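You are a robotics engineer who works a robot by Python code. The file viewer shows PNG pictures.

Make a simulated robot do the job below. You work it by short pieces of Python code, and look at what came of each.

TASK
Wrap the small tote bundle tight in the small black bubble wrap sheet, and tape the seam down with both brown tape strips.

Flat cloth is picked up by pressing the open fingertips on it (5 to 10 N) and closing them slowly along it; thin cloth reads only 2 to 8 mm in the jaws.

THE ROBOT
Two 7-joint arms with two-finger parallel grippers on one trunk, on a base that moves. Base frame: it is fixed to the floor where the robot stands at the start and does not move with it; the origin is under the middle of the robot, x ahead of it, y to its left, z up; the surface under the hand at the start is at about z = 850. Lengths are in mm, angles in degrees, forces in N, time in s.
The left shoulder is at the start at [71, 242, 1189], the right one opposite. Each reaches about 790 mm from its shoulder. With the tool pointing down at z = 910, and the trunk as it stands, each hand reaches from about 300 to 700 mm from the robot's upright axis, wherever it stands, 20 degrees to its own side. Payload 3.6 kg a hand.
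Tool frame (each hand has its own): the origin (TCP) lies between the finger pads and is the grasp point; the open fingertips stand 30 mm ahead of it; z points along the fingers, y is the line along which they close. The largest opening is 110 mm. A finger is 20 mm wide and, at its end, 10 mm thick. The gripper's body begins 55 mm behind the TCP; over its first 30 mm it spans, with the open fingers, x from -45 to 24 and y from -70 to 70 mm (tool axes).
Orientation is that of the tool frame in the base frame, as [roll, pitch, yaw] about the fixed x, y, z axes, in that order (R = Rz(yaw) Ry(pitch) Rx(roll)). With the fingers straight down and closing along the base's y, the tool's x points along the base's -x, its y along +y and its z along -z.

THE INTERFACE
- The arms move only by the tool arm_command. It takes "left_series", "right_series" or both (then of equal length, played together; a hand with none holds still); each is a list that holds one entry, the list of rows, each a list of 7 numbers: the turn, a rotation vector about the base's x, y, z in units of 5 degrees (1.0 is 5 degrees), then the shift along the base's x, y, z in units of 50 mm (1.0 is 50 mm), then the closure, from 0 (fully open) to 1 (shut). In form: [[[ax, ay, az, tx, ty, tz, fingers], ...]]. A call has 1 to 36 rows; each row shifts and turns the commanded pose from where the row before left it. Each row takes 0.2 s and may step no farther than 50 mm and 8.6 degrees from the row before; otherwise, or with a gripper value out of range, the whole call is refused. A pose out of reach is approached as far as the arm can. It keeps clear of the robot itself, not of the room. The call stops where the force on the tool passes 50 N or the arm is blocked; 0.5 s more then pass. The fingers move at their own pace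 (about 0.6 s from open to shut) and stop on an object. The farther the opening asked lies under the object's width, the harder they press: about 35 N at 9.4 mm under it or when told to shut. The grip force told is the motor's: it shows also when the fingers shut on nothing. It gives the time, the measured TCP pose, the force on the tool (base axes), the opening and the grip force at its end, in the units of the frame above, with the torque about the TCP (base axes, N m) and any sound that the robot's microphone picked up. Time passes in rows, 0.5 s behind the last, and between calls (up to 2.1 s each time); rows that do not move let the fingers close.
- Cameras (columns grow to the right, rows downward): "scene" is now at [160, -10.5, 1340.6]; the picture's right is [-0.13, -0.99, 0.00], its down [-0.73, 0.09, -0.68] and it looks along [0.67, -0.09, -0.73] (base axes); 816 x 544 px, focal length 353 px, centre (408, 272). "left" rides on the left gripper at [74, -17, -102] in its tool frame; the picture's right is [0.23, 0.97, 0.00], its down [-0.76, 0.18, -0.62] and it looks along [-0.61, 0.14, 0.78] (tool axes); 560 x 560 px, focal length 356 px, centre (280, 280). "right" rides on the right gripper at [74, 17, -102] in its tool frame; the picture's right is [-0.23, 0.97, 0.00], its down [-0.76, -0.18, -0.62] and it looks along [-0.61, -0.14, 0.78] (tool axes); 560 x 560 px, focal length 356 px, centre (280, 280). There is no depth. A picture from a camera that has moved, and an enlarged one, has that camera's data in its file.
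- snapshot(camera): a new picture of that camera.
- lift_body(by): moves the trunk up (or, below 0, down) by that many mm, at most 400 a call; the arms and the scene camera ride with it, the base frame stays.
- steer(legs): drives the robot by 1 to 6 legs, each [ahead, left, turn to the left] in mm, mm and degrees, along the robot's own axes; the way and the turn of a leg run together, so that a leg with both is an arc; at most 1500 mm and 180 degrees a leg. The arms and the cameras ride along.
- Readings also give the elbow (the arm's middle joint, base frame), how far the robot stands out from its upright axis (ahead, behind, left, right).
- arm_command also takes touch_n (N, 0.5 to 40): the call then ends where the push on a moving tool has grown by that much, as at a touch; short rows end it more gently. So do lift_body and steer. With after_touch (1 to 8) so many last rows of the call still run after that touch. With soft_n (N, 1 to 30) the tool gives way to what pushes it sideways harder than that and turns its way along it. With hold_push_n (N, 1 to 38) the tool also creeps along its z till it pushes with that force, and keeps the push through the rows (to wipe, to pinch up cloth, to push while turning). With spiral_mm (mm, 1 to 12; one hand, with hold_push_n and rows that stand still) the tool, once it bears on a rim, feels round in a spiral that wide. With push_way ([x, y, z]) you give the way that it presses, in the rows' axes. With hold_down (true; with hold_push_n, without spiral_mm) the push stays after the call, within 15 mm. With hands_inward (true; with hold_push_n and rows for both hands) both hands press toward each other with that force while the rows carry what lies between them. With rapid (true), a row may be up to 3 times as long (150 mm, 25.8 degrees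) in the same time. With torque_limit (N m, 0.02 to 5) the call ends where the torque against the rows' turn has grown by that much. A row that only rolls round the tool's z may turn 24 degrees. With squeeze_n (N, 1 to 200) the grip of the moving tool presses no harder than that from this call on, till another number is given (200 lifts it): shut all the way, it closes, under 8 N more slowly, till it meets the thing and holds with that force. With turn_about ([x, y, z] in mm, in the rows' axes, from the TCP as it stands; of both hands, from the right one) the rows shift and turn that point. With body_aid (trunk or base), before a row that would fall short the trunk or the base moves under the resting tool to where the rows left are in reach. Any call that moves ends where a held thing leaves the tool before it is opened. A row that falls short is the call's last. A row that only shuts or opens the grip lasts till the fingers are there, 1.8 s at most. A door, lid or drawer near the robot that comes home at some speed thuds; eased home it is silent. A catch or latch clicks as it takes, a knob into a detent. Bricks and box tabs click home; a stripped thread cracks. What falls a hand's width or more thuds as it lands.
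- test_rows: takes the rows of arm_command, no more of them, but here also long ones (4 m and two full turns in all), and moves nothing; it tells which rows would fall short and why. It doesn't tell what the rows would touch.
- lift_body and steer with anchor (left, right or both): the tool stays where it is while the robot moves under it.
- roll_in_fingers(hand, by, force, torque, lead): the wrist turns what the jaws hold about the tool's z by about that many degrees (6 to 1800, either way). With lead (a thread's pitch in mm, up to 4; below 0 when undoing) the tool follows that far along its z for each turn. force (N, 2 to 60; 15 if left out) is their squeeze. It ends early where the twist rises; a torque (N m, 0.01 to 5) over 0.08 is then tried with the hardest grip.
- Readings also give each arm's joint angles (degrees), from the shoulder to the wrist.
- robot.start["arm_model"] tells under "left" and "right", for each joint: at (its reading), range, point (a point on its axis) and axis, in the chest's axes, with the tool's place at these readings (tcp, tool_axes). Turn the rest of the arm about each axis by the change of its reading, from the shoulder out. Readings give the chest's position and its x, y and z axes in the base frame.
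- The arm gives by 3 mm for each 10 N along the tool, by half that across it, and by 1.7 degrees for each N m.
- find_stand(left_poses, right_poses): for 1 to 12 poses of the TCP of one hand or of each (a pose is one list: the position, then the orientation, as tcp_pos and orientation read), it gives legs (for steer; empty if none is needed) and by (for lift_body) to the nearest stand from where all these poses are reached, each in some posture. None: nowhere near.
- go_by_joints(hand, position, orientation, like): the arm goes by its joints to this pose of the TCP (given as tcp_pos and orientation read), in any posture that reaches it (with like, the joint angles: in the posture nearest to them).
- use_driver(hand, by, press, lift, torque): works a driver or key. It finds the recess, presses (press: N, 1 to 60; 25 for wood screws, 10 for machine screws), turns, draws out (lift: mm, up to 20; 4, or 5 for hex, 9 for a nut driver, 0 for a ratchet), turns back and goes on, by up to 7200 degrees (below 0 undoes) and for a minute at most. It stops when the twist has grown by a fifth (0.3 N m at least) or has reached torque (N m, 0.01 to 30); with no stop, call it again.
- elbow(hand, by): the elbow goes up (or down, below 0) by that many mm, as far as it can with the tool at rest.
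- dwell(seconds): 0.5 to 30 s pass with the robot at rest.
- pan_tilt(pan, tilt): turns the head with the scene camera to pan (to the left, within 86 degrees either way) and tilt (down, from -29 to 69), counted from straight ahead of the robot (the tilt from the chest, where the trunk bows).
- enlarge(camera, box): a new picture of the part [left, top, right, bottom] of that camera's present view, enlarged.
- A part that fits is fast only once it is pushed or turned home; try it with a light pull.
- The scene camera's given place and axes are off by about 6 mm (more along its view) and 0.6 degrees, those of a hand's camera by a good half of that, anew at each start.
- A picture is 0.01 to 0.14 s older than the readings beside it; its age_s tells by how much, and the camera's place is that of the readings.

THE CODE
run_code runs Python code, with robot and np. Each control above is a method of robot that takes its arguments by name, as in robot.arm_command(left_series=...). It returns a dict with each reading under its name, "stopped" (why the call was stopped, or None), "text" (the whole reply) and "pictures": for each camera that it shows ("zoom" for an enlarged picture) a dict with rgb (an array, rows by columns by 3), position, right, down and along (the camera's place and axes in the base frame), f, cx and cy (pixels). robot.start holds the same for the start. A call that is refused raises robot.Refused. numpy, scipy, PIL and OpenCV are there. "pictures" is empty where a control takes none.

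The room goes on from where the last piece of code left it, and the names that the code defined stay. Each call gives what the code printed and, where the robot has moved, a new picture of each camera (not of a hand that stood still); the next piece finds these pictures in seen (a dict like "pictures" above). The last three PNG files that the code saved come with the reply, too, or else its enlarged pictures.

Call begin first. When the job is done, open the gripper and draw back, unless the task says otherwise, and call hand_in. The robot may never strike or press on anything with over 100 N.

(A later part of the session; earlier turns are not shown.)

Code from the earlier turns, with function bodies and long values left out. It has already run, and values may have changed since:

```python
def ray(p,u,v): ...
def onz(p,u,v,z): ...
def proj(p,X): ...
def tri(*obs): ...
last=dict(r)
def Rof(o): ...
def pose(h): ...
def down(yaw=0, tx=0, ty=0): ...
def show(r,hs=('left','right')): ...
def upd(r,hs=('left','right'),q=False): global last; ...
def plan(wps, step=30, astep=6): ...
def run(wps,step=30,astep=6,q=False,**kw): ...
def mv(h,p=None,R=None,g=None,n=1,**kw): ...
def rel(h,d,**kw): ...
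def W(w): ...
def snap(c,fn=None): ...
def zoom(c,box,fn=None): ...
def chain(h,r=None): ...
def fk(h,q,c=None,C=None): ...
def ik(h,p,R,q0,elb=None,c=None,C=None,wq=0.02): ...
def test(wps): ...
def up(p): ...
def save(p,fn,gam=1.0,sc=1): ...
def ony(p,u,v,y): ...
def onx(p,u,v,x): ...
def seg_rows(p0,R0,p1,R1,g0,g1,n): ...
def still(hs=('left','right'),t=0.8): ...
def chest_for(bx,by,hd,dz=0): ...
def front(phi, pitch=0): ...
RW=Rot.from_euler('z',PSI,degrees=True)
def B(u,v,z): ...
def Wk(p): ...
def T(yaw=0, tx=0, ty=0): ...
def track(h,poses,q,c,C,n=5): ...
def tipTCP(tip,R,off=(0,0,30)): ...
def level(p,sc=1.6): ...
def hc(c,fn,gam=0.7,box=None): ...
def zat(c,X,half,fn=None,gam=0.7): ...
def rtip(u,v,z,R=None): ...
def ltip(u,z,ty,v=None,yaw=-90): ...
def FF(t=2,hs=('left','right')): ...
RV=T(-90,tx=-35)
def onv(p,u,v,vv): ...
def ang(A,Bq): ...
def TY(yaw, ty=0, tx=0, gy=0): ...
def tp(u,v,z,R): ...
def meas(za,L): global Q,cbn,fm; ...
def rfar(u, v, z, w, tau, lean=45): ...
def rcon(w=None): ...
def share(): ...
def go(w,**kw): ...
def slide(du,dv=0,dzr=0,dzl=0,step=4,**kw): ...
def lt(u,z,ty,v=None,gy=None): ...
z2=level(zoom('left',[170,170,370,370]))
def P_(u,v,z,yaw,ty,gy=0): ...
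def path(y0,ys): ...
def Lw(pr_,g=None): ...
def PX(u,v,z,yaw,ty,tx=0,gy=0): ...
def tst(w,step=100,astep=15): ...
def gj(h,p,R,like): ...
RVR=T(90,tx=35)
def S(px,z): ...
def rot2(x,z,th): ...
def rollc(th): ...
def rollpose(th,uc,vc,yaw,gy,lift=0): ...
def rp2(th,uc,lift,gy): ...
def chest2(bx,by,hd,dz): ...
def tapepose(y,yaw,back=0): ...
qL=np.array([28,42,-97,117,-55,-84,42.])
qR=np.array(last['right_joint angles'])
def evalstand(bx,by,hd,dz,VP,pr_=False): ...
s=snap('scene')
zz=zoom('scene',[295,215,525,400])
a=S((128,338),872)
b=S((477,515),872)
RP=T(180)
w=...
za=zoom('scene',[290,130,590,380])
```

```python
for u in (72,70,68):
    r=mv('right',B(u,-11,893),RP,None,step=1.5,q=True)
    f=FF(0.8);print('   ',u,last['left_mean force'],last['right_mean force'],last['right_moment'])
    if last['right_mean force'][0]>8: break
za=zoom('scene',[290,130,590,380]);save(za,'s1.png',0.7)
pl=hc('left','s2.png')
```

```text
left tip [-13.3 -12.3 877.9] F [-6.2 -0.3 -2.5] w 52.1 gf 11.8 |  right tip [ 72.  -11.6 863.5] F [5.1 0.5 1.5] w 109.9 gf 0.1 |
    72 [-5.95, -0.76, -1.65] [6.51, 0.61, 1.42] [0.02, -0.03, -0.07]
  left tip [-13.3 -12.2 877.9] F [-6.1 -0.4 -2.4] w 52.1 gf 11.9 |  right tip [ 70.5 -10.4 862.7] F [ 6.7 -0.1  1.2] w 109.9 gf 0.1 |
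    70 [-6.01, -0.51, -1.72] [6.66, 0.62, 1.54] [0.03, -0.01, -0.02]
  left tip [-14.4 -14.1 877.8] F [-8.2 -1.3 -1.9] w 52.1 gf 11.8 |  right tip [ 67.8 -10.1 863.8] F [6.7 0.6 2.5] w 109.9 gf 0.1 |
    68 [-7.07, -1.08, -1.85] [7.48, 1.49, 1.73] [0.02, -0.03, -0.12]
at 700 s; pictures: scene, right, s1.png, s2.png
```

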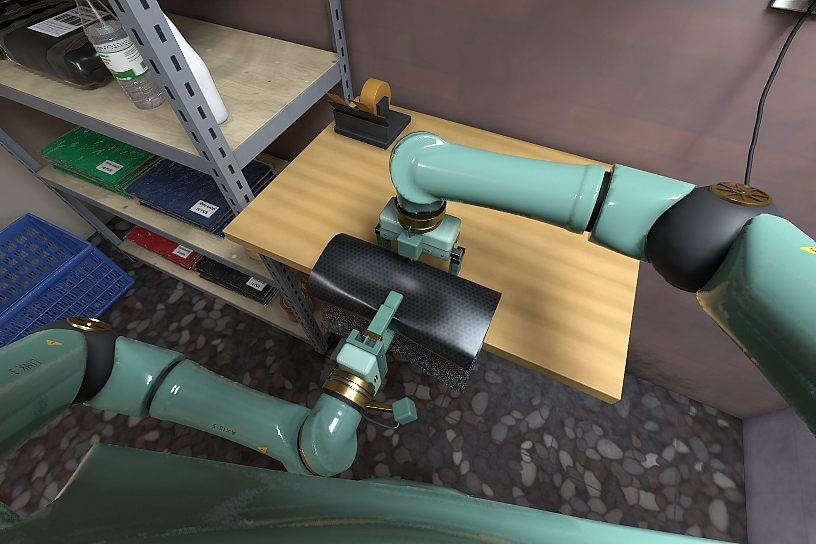

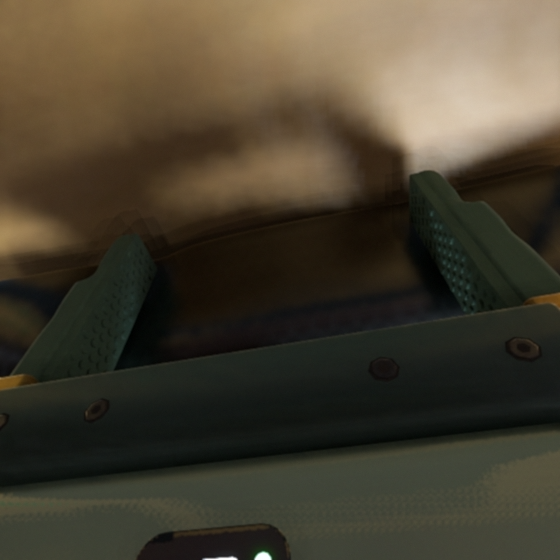

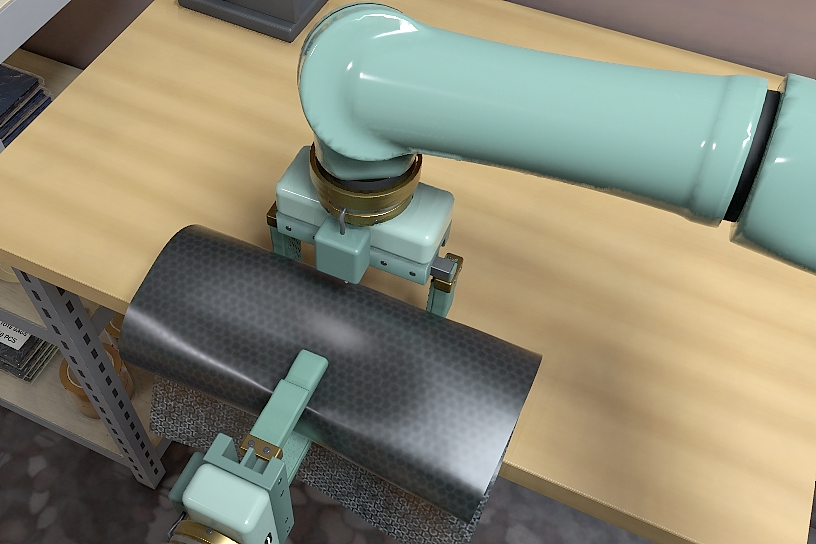

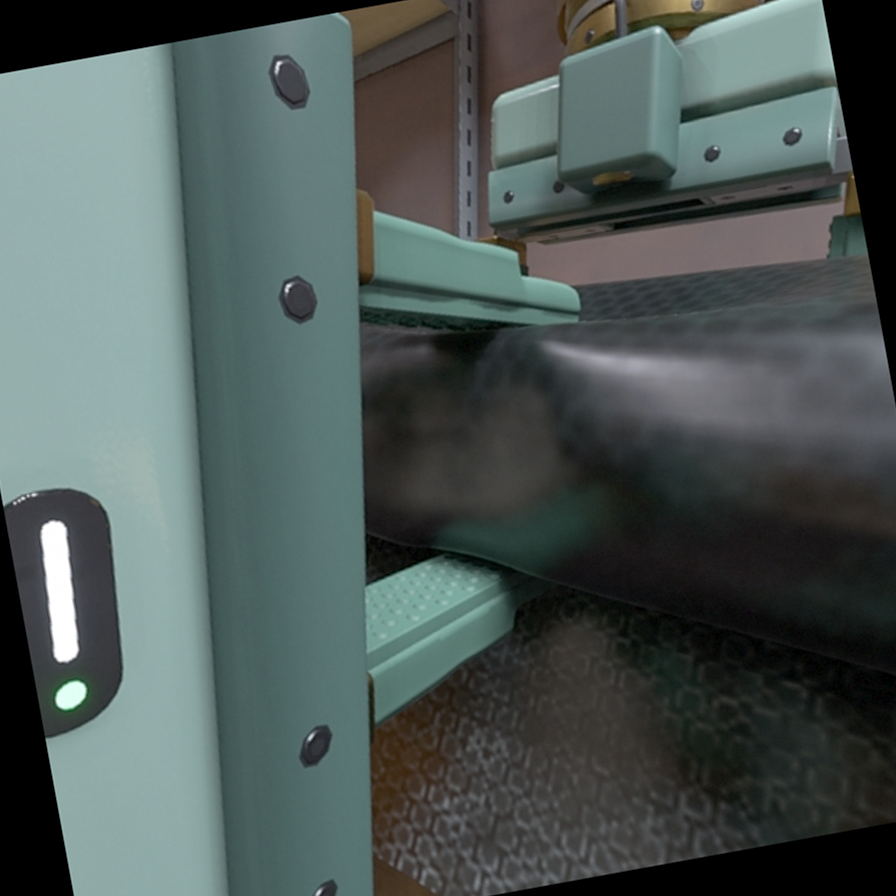

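```python
r=mv('right',B(66,-11,893),RP,None,step=1,q=True)
f=FF(0.8);print(last['left_mean force'],last['right_mean force'],last['right_moment'])
za=zoom('scene',[290,130,590,380]);save(za,'s3.png',0.7)
go([{'right':(B(100,-11,895),RP,None),'step':5},{'right':(B(115,-11,1000),RP,None),'step':20},{'right':(B(70,-260,1000),T(120,tx=15),None),'step':25},{'right':(B(25,-275,915),RVR,None),'step':20}],q=True)
FF(1);print(last['left_mean force'])
za=zoom('scene',[290,130,590,380]);save(za,'s1.png',0.7)
z3=level(zoom('right',[190,150,430,390]));save(z3,'s2.png',0.6)
```

```text
left tip [-14.9 -12.5 878.5] F [-8.8 -0.8 -1.7] w 52.1 gf 12.0 |  right tip [ 67.2 -12.3 864.2] F [8.5 2.7 2.8] w 109.9 gf 0.0 |
[-8.66, -2.22, -2.4] [9.06, 2.14, 2.21] [0.02, -0.02, -0.11]
  left tip [-11.2 -11.3 879.7] F [-1.   0.1 -1. ] w 52.1 gf 11.9 |  right tip [  22.5 -258.1  888.2] F [ 0.4 -0.9  0.5] w 110.0 gf 0.0 |
[-0.51, -0.3, -1.16]
at 709 s; pictures: scene, right, s3.png, s1.png, s2.png
```

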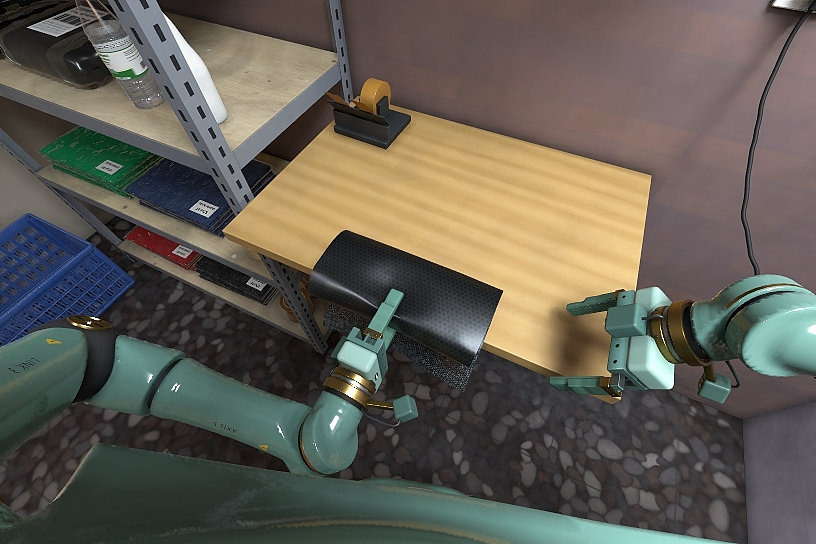

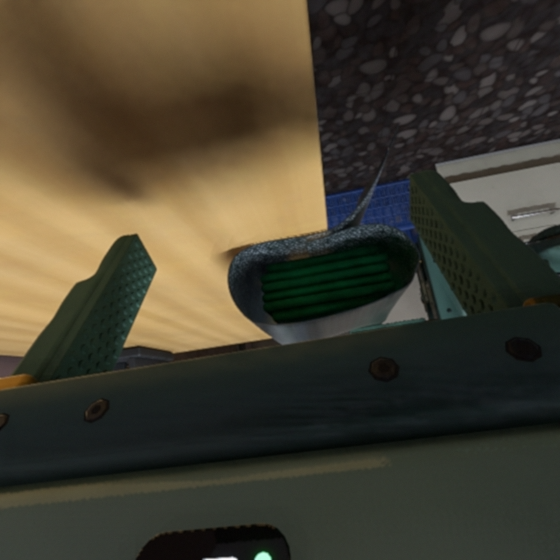

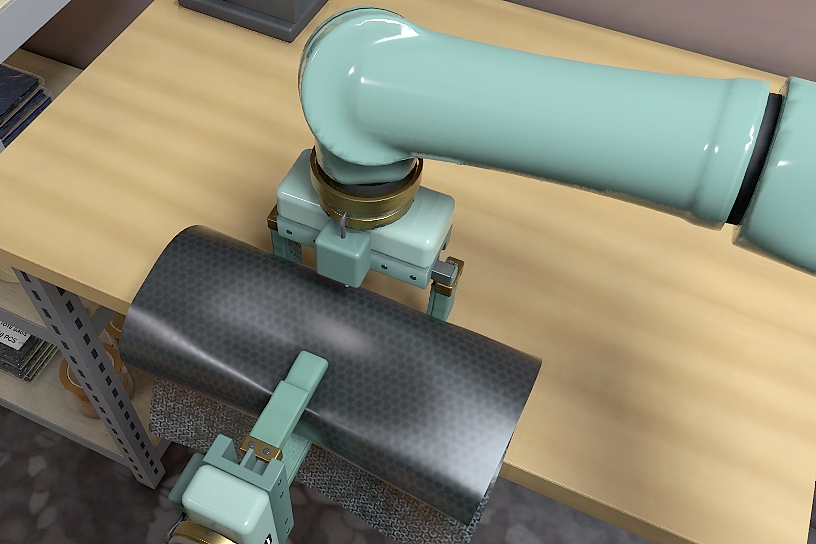

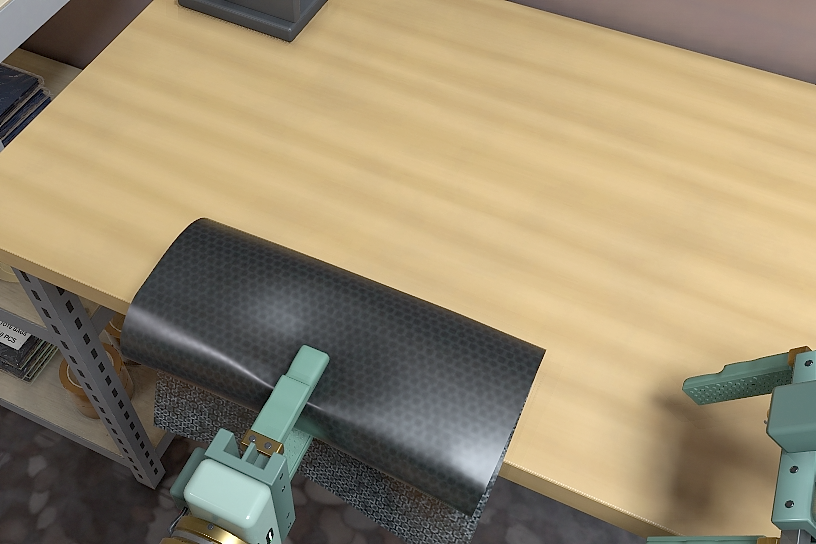

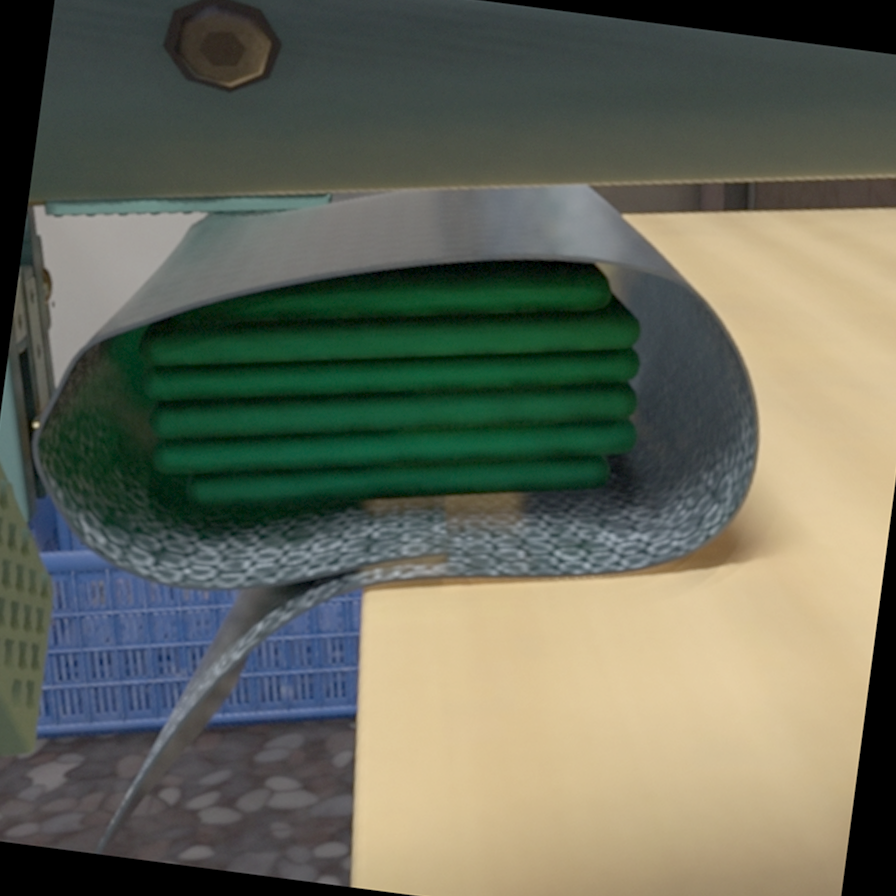

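```python
for n,px in dict(farface=(639,345),nearface=(143,365)).items(): print(n,onv(z3,*px,-118))
for n,px in dict(Ufar=(759,430),Unear=(35,440),top=(530,260),tuck=(445,560),tableedge=(361,590),tailcorner=(101,850)).items(): print(n,onv(z3,*px,-148))
def evalstand(bx,by,hd,dz,VP,pr_=False):
    c,C=chest2(bx,by,hd,dz);res={}
    res['now']=track('left',[P_(-11,VP,879,-270,-90),P_(-75,VP,885,-270,-90),P_(-85,VP,885,-180,-90),P_(-85,VP,870,-90,-85)],last['left_joint angles'],c,C,n=3)
    fold=[P_(-60,VP+12,850,-90,-72),P_(-20,VP+12,855,-90,-72),P_(-8,VP+12,880,-90,-58),P_(12,VP+12,906,-90,-42),P_(38,VP+12,924,-90,-22),P_(60,VP+12,930,-90,-5),P_(65,VP+12,912,-90,30)]
    res['fold']=track('left',fold,qL,c,C,n=2)
    tp1=[P_(60,VP+60,1000,-90,-20),tapepose(126,-90,60),tapepose(126,-90),tapepose(188,-90,60),tapepose(188,-90),P_(40,VP+55,915,-90,-60),P_(40,VP-60,915,-90,-60),P_(60,VP-60,905,-90,0)]
    res['tape-90']=track('left',tp1,[65,20,-70,100,90,-115,0],c,C,n=3)
    R=T(90,tx=45);rp=[(rtip(20,VP-10,906,R),R),(rtip(130,VP-15,906,R),R),(rtip(70,VP-100,906,R),R)]
    res['right']=track('right',rp,qR,c,C,n=3)
    if pr_:
        for k,v in res.items():
            print(k)
            for (q,e,ep,ea,m) in v: print('  ',q.round(0),e.round(0),ep,ea,round(m))
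    return {k:(round(min(x[4] for x in v)),max(x[2] for x in v)) for k,v in res.items()}
for st in [(0,-290,10,40,-10),(10,-275,12,35,-10),(10,-260,12,50,-10),(20,-270,15,40,-10),(0,-250,12,40,-10)]:
    print(st,evalstand(*st))
evalstand(10,-265,12,45,-10,True)
```

```text
farface [  61.3 -118.   887.6]
nearface [ -43.1 -118.   886.7]
Ufar [  80.  -148.   876.5]
Unear [ -58.4 -148.   880.3]
top [  34.2 -148.   911.8]
tuck [  16.7 -148.   852.1]
tableedge [  -0.  -148.   846.7]
tailcorner [ -55.  -148.   792.4]
(0, -290, 10, 40, -10) {'now': (33, 0.0), 'fold': (12, 0.0), 'tape-90': (1, 6.1), 'right': (40, 0.0)}
(10, -275, 12, 35, -10) {'now': (33, 0.0), 'fold': (12, 0.0), 'tape-90': (1, 8.3), 'right': (34, 0.0)}
(10, -260, 12, 50, -10) {'now': (37, 0.0), 'fold': (11, 0.0), 'tape-90': (1, 0.5), 'right': (33, 0.0)}
(20, -270, 15, 40, -10) {'now': (34, 0.0), 'fold': (12, 0.0), 'tape-90': (1, 5.7), 'right': (29, 0.0)}
(0, -250, 12, 40, -10) {'now': (36, 0.0), 'fold': (7, 0.0), 'tape-90': (1, 1.7), 'right': (33, 0.0)}
now
   [  32.   27. -106.  102.  -38. -108. -127.] [110. 123. 999.] 0.0 0.0 41
   [  25.   29. -108.  107.  -42. -114. -126.] [ 73. 127. 992.] 0.0 0.0 37
   [  14.   32.  -97.  107.  -55. -102.  -43.] [ 24. 126. 987.] 0.0 0.0 37
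   [  5.  32. -85. 108. -61. -89.  39.] [-15. 119. 985.] 0.0 0.0 36
fold
   [ 17.  34. -92. 115. -37. -92.  34.] [ 33. 142. 996.] 0.0 0.0 29
   [ 21.  33. -89. 113. -33. -89.  31.] [ 57. 141. 997.] 0.0 0.0 31
   [ 24.  33. -82. 125.  -6. -95.  17.] [  73.  146. 1003.] 0.0 0.0 19
   [  28.   28.  -68.  130.   29. -110.    8.] [ 106.  128. 1001.] 0.0 0.0 14
   [  37.   19.  -55.  121.   71. -134.   13.] [ 167.   95. 1012.] 0.0 0.0 23
   [  50.   15.  -56.  104.   99. -143.   20.] [ 226.   89. 1054.] 0.0 0.0 21
   [  66.    3.  -65.   58.  135. -152.   15.] [ 291.   35. 1116.] 0.0 0.0 12
tape-90
   [  69.   34.  -71.  123.   94. -121.   20.] [ 228.  185. 1145.] 0.0 0.0 21
   [ 69.  34. -56.  73.  72. -75. -50.] [ 231.  187. 1155.] 0.0 0.0 57
   [ 70.  25. -57.  54.  69. -64. -61.] [ 260.  147. 1147.] 0.0 0.0 48
   [ 70.  37. -54.  64.  77. -71. -62.] [ 224.  198. 1163.] 0.0 0.0 60
   [ 72.  26. -54.  42.  76. -61. -77.] [ 262.  152. 1159.] 0.0 0.0 40
   [ 11.  32. -55. 128.  -5. -78.  -9.] [ 24. 135. 991.] 0.0 0.0 16
   [ 11.  12. -63. 118. -13. -87.  -9.] [ 50.  29. 957.] 0.0 0.0 26
   [  28.  -22.  -26.   90.   63. -163.    0.] [ 171. -115. 1009.] 3.2 0.8 1
right
   [ 60.  31. -86. 111.  69. -49.  11.] [ 376. -575. 1100.] 0.0 0.0 33
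   [ 65.  27. -81.  88.  96. -49. -18.] [ 392. -551. 1116.] 0.0 0.0 50
   [ 60.  45. -82. 109.  89. -45. -14.] [ 357. -644. 1125.] 0.0 0.0 35
at 709 s; pictures: none, as the robot has not moved
```

```python
go([{'right':(B(25,-275,1000),RVR,None)}],step=25,q=True)
p0=pose('left')
go([{'left':(p0[0]+RW.apply([-3,0,1.5]),p0[1],None),'n':2}],q=True)
r=robot.lift_body(by=45,anchor='left');upd(r)
r=robot.steer(legs=[[27,57,-7.5]],anchor='left');upd(r)
FF(1);print(last['robot x, y, heading'],last['chest position'],last['left_joint angles'],last['left_mean force'])
s=snap('scene','s0.png')
```

```text
t 712.6 stopped None
  left pos [322.6, -133.1, 879.0] ori [-89.9, 0.1, -87.7] F [0.4, 0.4, -1.1] w 52.1 gf 11.6 elb [67.8, 99.7, 1032.1]
  right pos [400.3, -394.0, 1043.9] ori [179.9, 35.2, -87.5] F [0.5, -0.2, -0.2] w 110.0 gf 0.2 elb [321.8, -781.1, 1207.1]
t 714.6 stopped None
  left pos [323.9, -133.7, 880.2] ori [-89.8, 0.2, -87.4] F [0.4, -0.5, -1.1] w 52.1 gf 11.8 elb [107.8, 117.4, 1003.6]
  right pos [400.6, -383.3, 1044.9] ori [179.9, 35.1, -95.1] F [-0.9, -0.6, 0.1] w 110.0 gf 0.0 elb [268.3, -755.2, 1206.5]
  left tip [-13.  -11.4 880.4] F [-0.1 -0.4 -1.1] w 52.1 gf 11.8 |  right tip [  25.5 -247.2 1020.6] F [-0.2 -0.2  0.4] w 110.0 gf 0.0 |
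[16.4, -268.6, 12.3] [41.7, -260.1, 1266.6] [31.8, 26.5, -106.2, 102.0, -36.2, -107.6, -126.4] [-0.19, -0.19, -1.46]
at 716 s; pictures: scene, right, s0.png
```

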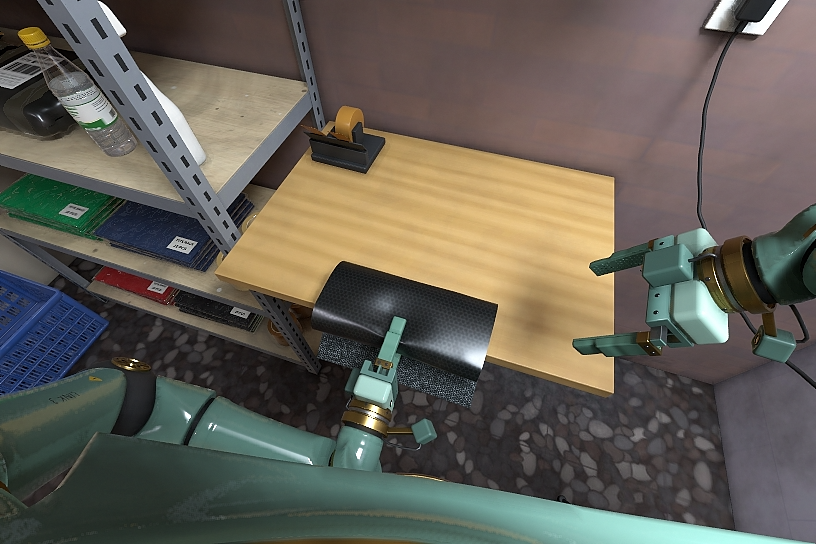

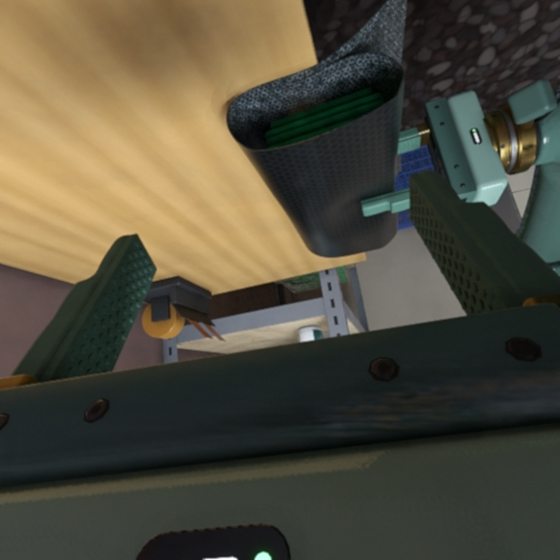

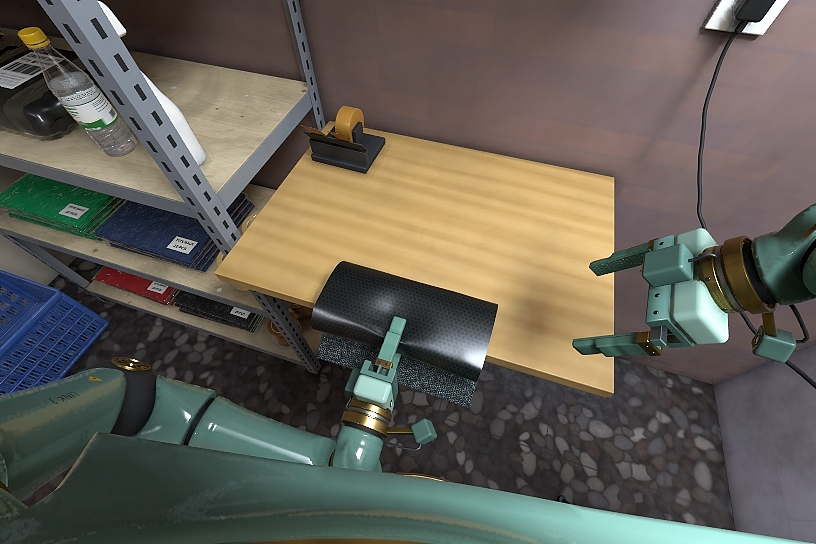

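```python
ZB=[280,200,540,420]
p,R=PX(-10.5,-11.3,877.5,-270,-90,0,0)
r=mv('left',p,R,None,step=1,touch_n=3,q=True);FF(0.8);print(last['left_mean force'])
w=[{'right':rfar(35,-90,990,76,22)},{'right':rfar(30,-12,935,76,22)}]
go(w,step=20)
p,R,g=rfar(30,-12,899,76,22)
r=mv('right',p,R,g,step=1.5,touch_n=3.5,q=True)
FF(1);print(last['left_mean force'],last['right_mean force'],rcon())
za=zoom('scene',ZB);save(za,'s1.png',0.7)
pr=hc('right','s3.png')
```

```text
left tip [-11.9 -11.8 878.1] F [-1.   0.5  1.2] w 52.1 gf 11.6 |  right tip [  25.4 -247.2 1020.6] F [-0.4 -0.7 -0.6] w 110.0 gf 0.1 |
[-0.54, 0.15, 0.82]
t 721.1 stopped None
  right pos [364.8, -147.2, 976.7] ori [150.5, 40.9, -108.1] F [-0.1, -0.4, -0.1] w 75.9 gf 0.1 elb [363.6, -559.3, 1089.5]
t 726.1 stopped stopped in row 23 (right hand): the force on the tool changed by as much as was asked; the commanded pose now lies on the row's line, as far along as the tool got
  right pos [364.8, -145.7, 946.6] ori [150.2, 41.2, -108.1] F [-0.8, -0.8, 2.1] w 76.2 gf 0.1 elb [352.9, -557.8, 1080.3]
  left tip [-12.  -11.7 878.1] F [ 0.5 -1.4  1.5] w 52.1 gf 11.8 |  right tip [-11.   -4.6 927.1] F [-0.1  0.2  1.4] w 76.0 gf 0.1 |
[-0.43, 0.03, 0.84] [-0.18, -0.1, 1.79] (array([ 29.5, -11.5, 904.6]), array([-55.8, -11.8, 939. ]))
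at 727 s; pictures: scene, right, s1.png, s3.png
```

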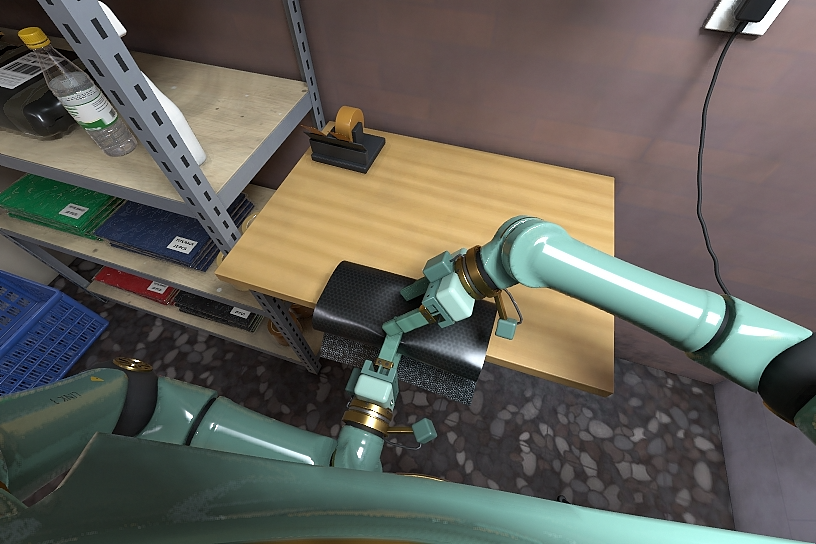

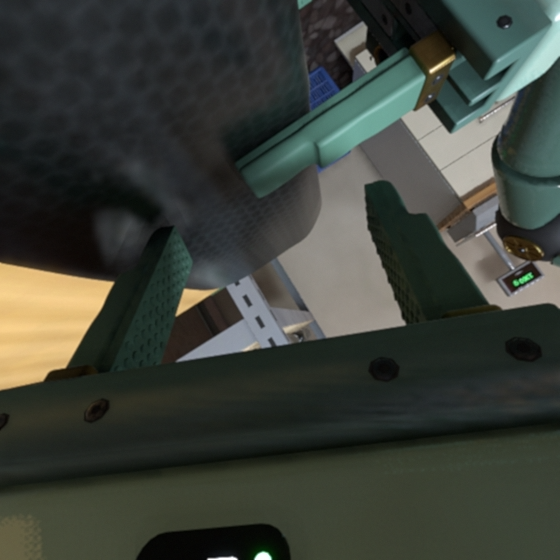

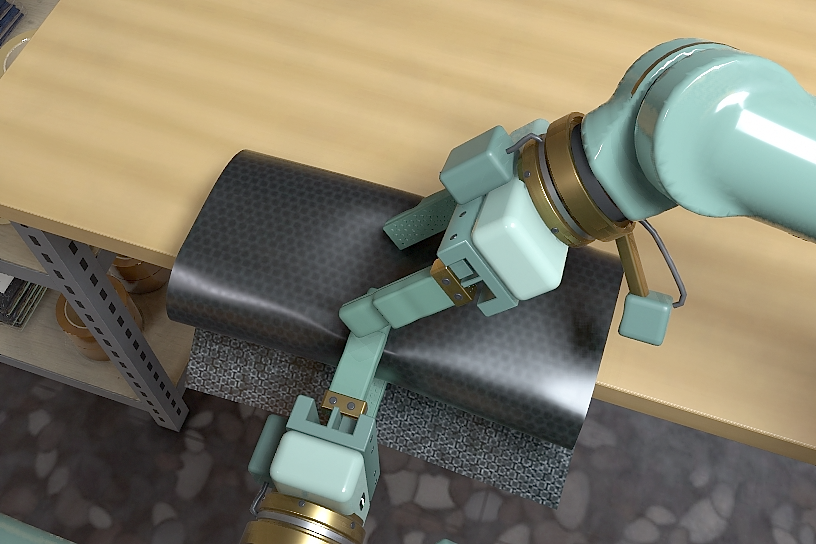

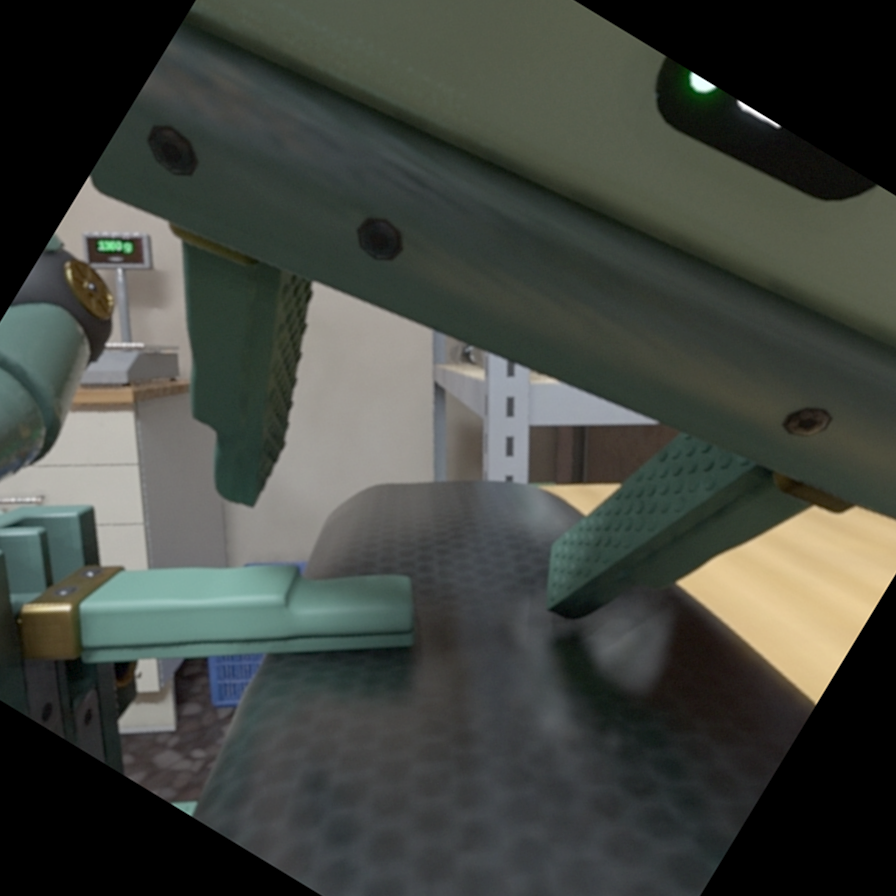

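```python
r=mv('right',None,None,None,n=5,hold_push_n=6,push_way=[0,0,-1],hold_down=True,q=True)
p,R=pose('left')
go([{'left':(p+[0,0,1],R,W(61)),'n':1},{'left':(None,None,None),'n':2}],q=True)
FF(0.6);print(last['left_mean force'],last['right_mean force'])
go([{'left':(p+RW.apply([-40,0,1]),R,None),'step':4},{'left':(p+RW.apply([-75,0,8]),R,None),'step':8}],q=True,squeeze_n=200)
FF(0.8);print(last['left_mean force'],last['right_mean force'],rcon())
za=zoom('scene',ZB);save(za,'s1.png',0.7)
pr=hc('right','s3.png');pl=hc('left','s2.png')
```

```text
left tip [-11.3 -12.2 878.4] F [ 1.1 -0.1 -0.5] w 60.8 gf 0.1 |  right tip [ -9.2  -5.4 925.9] F [-0.1 -0.7  6.4] w 75.7 gf 0.0 |
[-0.22, -0.04, 0.33] [-0.57, 0.02, 5.41]
  left tip [-86.8 -11.6 887.7] F [-0.2 -0.6 -0.1] w 60.8 gf 0.0 |  right tip [ -9.2  -5.4 925.9] F [ 0.9 -0.   5.3] w 75.8 gf 0.1 |
[0.15, -0.04, 0.21] [-0.09, 0.06, 5.83] (array([ 31.4, -12.3, 903.7]), array([-53.9, -12.5, 937.4]))
at 734 s; pictures: scene, left, s1.png, s3.png, s2.png
```

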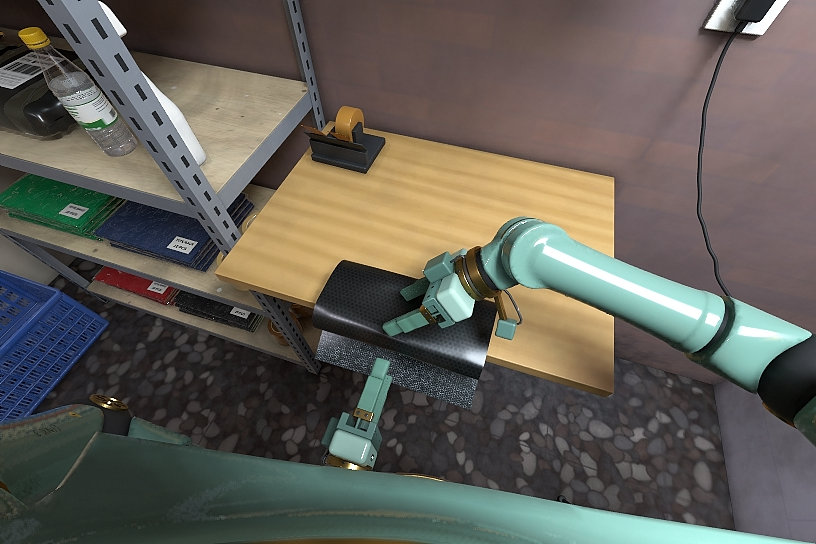

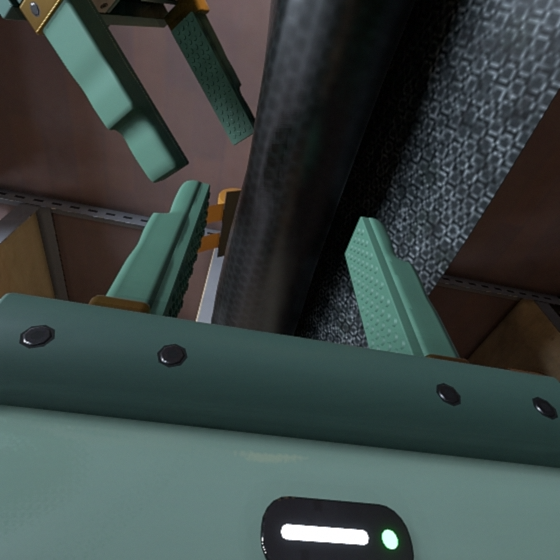

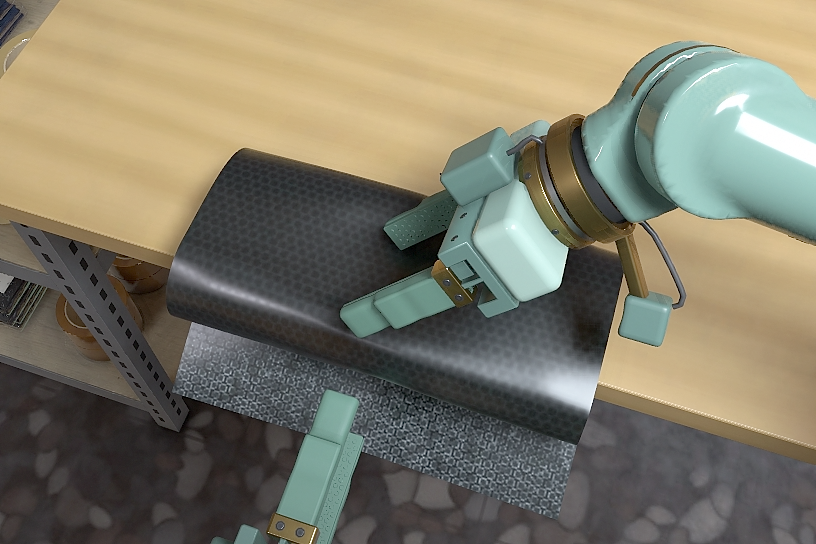

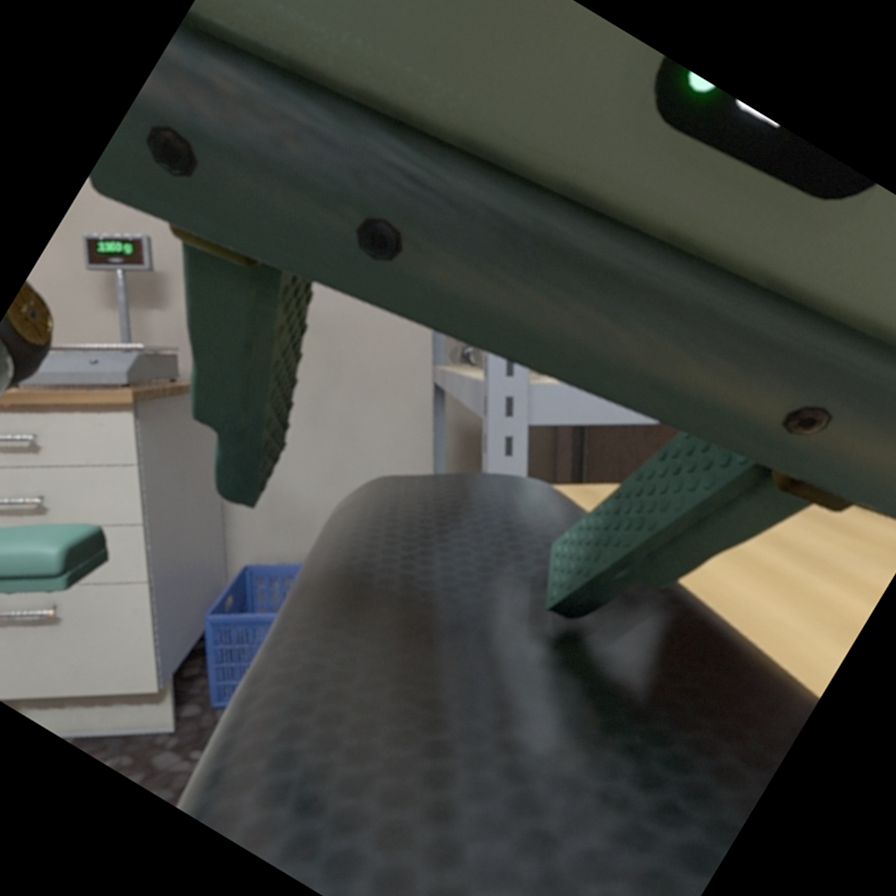

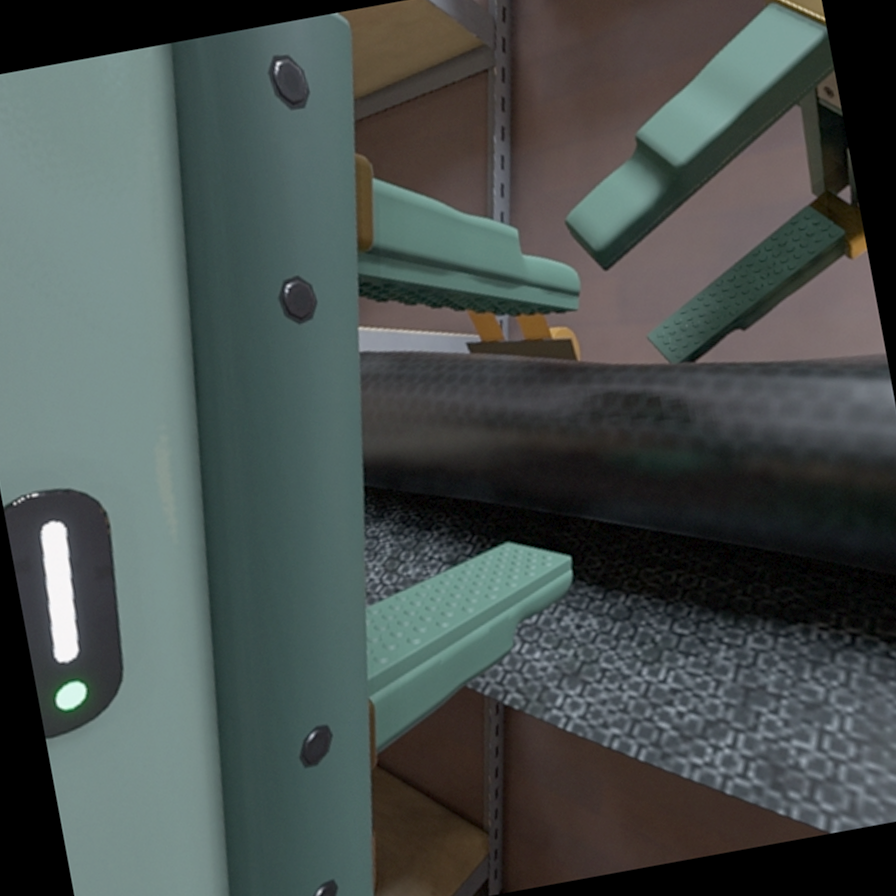

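```python
w=[Lw(PX(-100,-11,885,-270,-90)),Lw(PX(-100,-11,885,-180,-90)),Lw(PX(-100,-11,880,-90,-90))]
go(w,step=15,astep=7);print(last['left_joint angles'])
w=[Lw(PX(-105,90,870,-90,-65),W(110)),Lw(PX(-95,200,880,-90,-30,-10)),Lw(PX(-30,215,905,-90,0,-35)),{'left':(B(25,225,912),RV,None)}]
tst(w)
go(w,step=20,astep=5);print(last['left_joint angles'])
FF(0.6)
za=zoom('scene',ZB);save(za,'s1.png',0.7)
z2=level(zoom('left',[140,140,400,400]));save(z2,'s2.png',0.6)
```

```text
left hand would fall short: row 1, 2, 3, 4, 5, 6, 7 (row 1: the arm would meet the robot's body; short by 13.0 mm and 0.0 degrees; another posture of the arm reaches the last pose; with body_aid the robot looks for a place from which the rows are in reach)
Traceback (most recent call last):
  File "code145", line 2, in <module>
    go(w,step=15,astep=7);print(last['left_joint angles'])
    ~~^^^^^^^^^^^^^^^^^^^
  File "code90", line 3, in go
    if not test(w): raise RuntimeError('rows would fall short')
                    ^^^^^^^^^^^^^^^^^^^^^^^^^^^^^^^^^^^^^^^^^^^
RuntimeError: rows would fall short
at 734 s; pictures: scene
```

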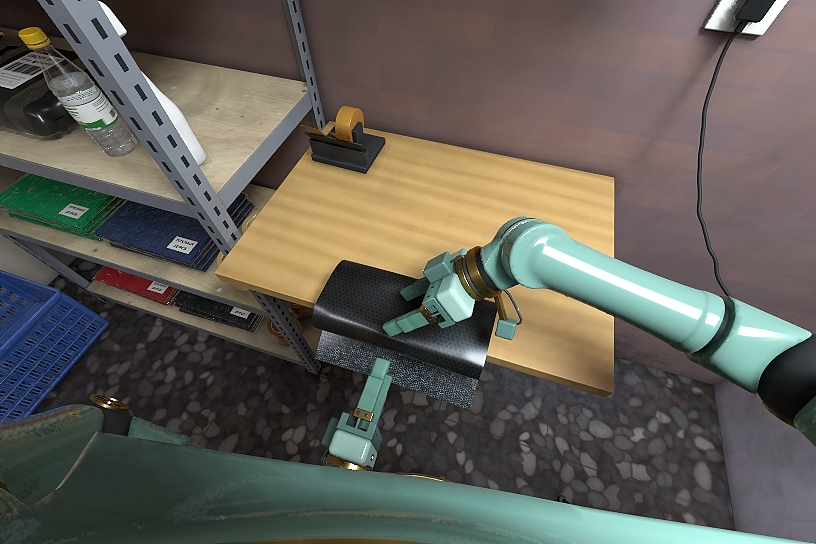

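```python
print(last['left_joint angles'],last['left_elbow'])
w1=[Lw(PX(-84,25,895,-270,-78)),Lw(PX(-84,35,895,-180,-75)),Lw(PX(-84,45,895,-90,-72))]
w2=[Lw(PX(-95,110,880,-90,-60),W(100)),Lw(PX(-95,200,885,-90,-30,-10),W(110)),Lw(PX(-30,215,905,-90,0,-35)),{'left':(B(25,225,912),RV,None)}]
tst(w1+w2)
```

```text
[23.5, 29.5, -108.4, 107.7, -41.7, -114.9, -126.6] [62.2, 124.7, 992.5]
23 every row is in reach
0 1; 1 8; 2 15; 3 16; 4 19; 5 22; 6 23;
at 734 s; pictures: scene
```

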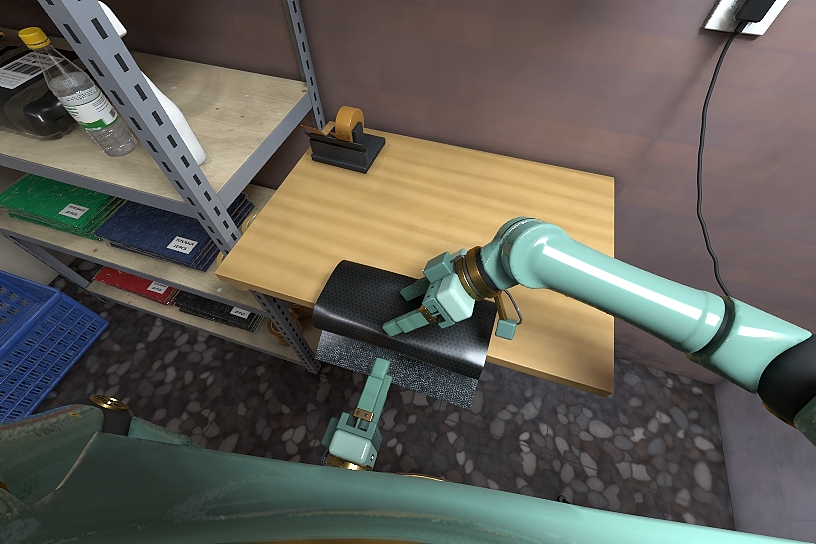

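```python
go(w1,step=15,astep=7);print(last['left_joint angles'])
go(w2,step=20,astep=5);print(last['left_joint angles'])
FF(0.6)
za=zoom('scene',ZB);save(za,'s1.png',0.7)
z2=level(zoom('left',[140,140,400,400]));save(z2,'s2.png',0.6)
```

```text
t 740.5 stopped None
  left pos [251.6, -78.0, 903.2] ori [108.3, 0.3, 92.2] F [-0.9, 0.3, -0.7] w 60.8 gf 0.1 elb [-53.7, 168.8, 1021.5]
[-1.8, 44.1, -72.5, 128.1, -45.1, -77.9, 20.9]
t 745.3 stopped None
  left pos [380.5, 104.3, 911.7] ori [179.8, 35.0, 92.1] F [0.1, 0.6, 0.3] w 110.1 gf 0.0 elb [94.6, 249.8, 1136.1]
[49.1, 56.4, -60.2, 86.2, 127.0, -85.2, -59.2]
  left tip [ 23.3 206.5 887. ] F [ 0.1 -0.1 -0.3] w 110.1 gf 0.0 |  right tip [ -9.3  -5.4 925.7] F [ 0.6 -0.3  6.2] w 75.8 gf 0.1 |
at 746 s; pictures: scene, left, s1.png, s2.png
```

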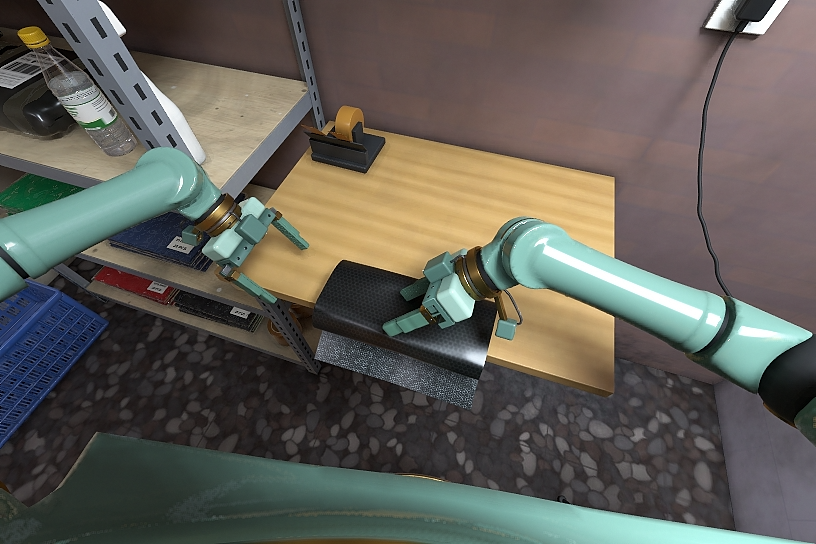

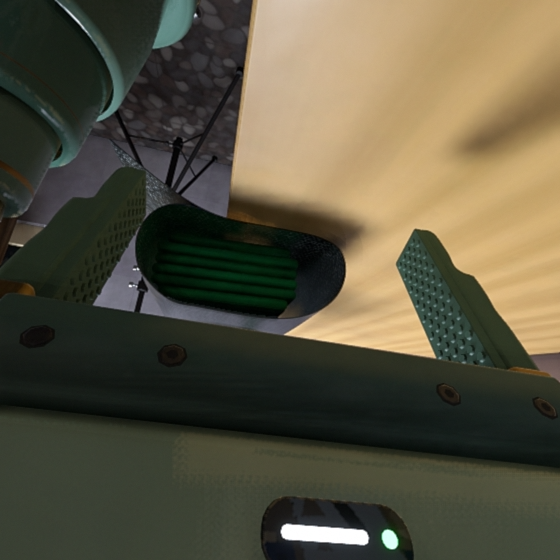

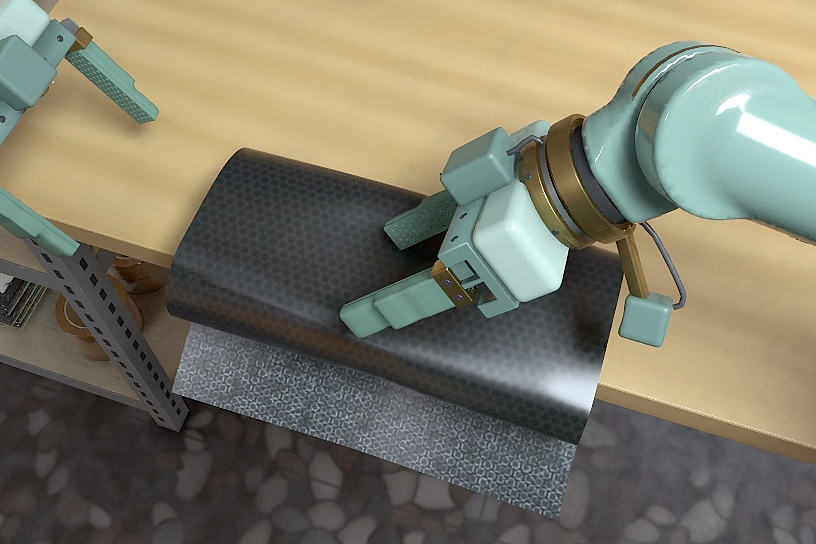

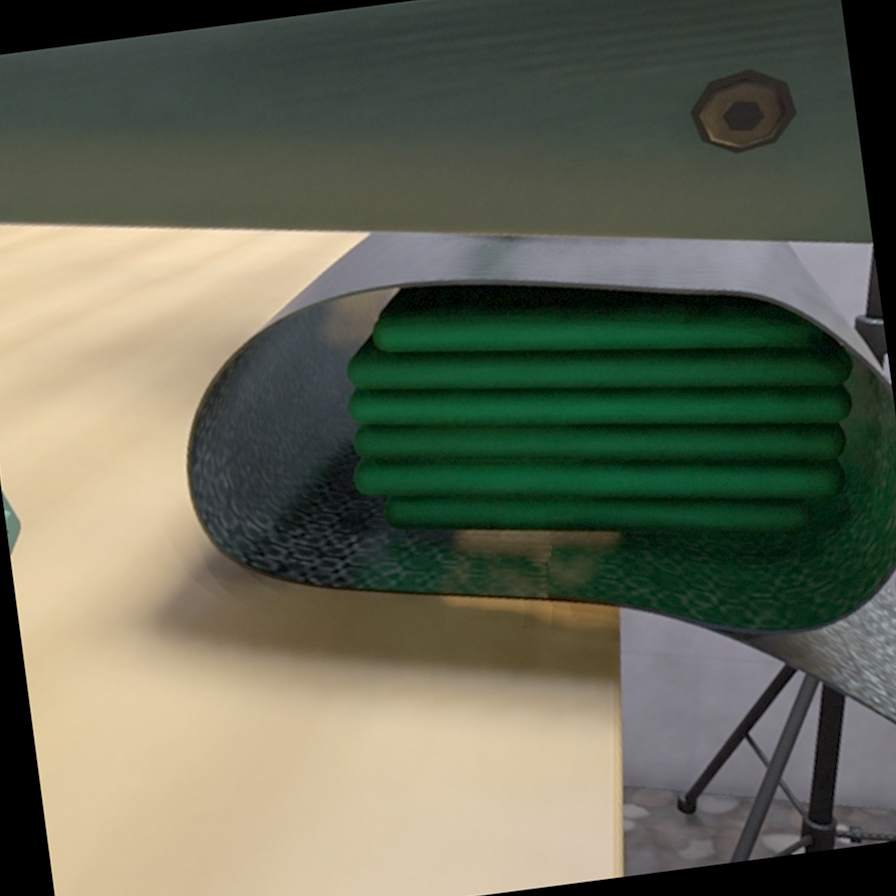

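```python
for n,px in dict(farface=(349,390),nearface=(852,390),botfar=(388,526)).items(): print(n,onv(z2,*px,101))
for n,px in dict(Ufar=(187,460),top=(480,282),tuck=(549,596),tableedge=(620,606)).items(): print(n,onv(z2,*px,131))
def rpiv(u,v,z,w,tau,lean=45,gy=0):
    # (u,v,z): the far fingertip's outer corner when level; pivots on the inner corner for tau<0
    R=TY(90,tx=lean,ty=tau,gy=gy)
    if tau>=0: return (tipTCP(B(u,v,z),R,(9,-(w/2+8),29)),R,W(w))
    return (tipTCP(B(u-6,v,z),R,(9,-(w/2+2),29)),R,W(w))
a,b=rcon();u0,v0,z0=a
w=[{'right':rpiv(u0,v0,z0,76,t)} for t in (18,14,10,6,3,0,-3,-6,-9)]
go(w,step=10,astep=2.5,hold_push_n=5,push_way=[0,0,-1],hold_down=True)
FF(0.8);print(last['right_mean force'],rcon());share()
za=zoom('scene',ZB);save(za,'s1.png',0.7)
z2=level(zoom('left',[110,130,390,410]));save(z2,'s2.png',0.6);pr=hc('right','s3.png')
```

```text
farface [ 56.7 101.  881.6]
nearface [-44.3 101.  885.9]
botfar [ 48.6 101.  851.4]
Ufar [ 82.4 131.  875. ]
top [ 26.8 131.  911. ]
tuck [ 12.7 131.  851.5]
tableedge [ -0.5 131.  850.4]
t 750.0 stopped None
  right pos [348.5, -148.3, 925.0] ori [-167.8, 44.4, -79.0] F [-0.2, 0.5, 2.7] w 76.2 gf 0.2 elb [321.5, -569.5, 1046.1]
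  left tip [ 23.2 206.7 886.8] F [1.4 0.  1.1] w 110.1 gf 0.2 |  right tip [-15.7  -6.3 903.7] F [-0.4  0.1  4.6] w 76.2 gf 0.1 |
[-0.03, -0.14, 3.97] (array([ 30.7, -13.2, 905.2]), array([-60.4, -13.4, 891. ]))
  centre of push u 28.0 far [ 30.7 -13.2 905.2] near [-60.4 -13.4 891. ]
at 751 s; pictures: scene, right, s1.png, s2.png, s3.png
```

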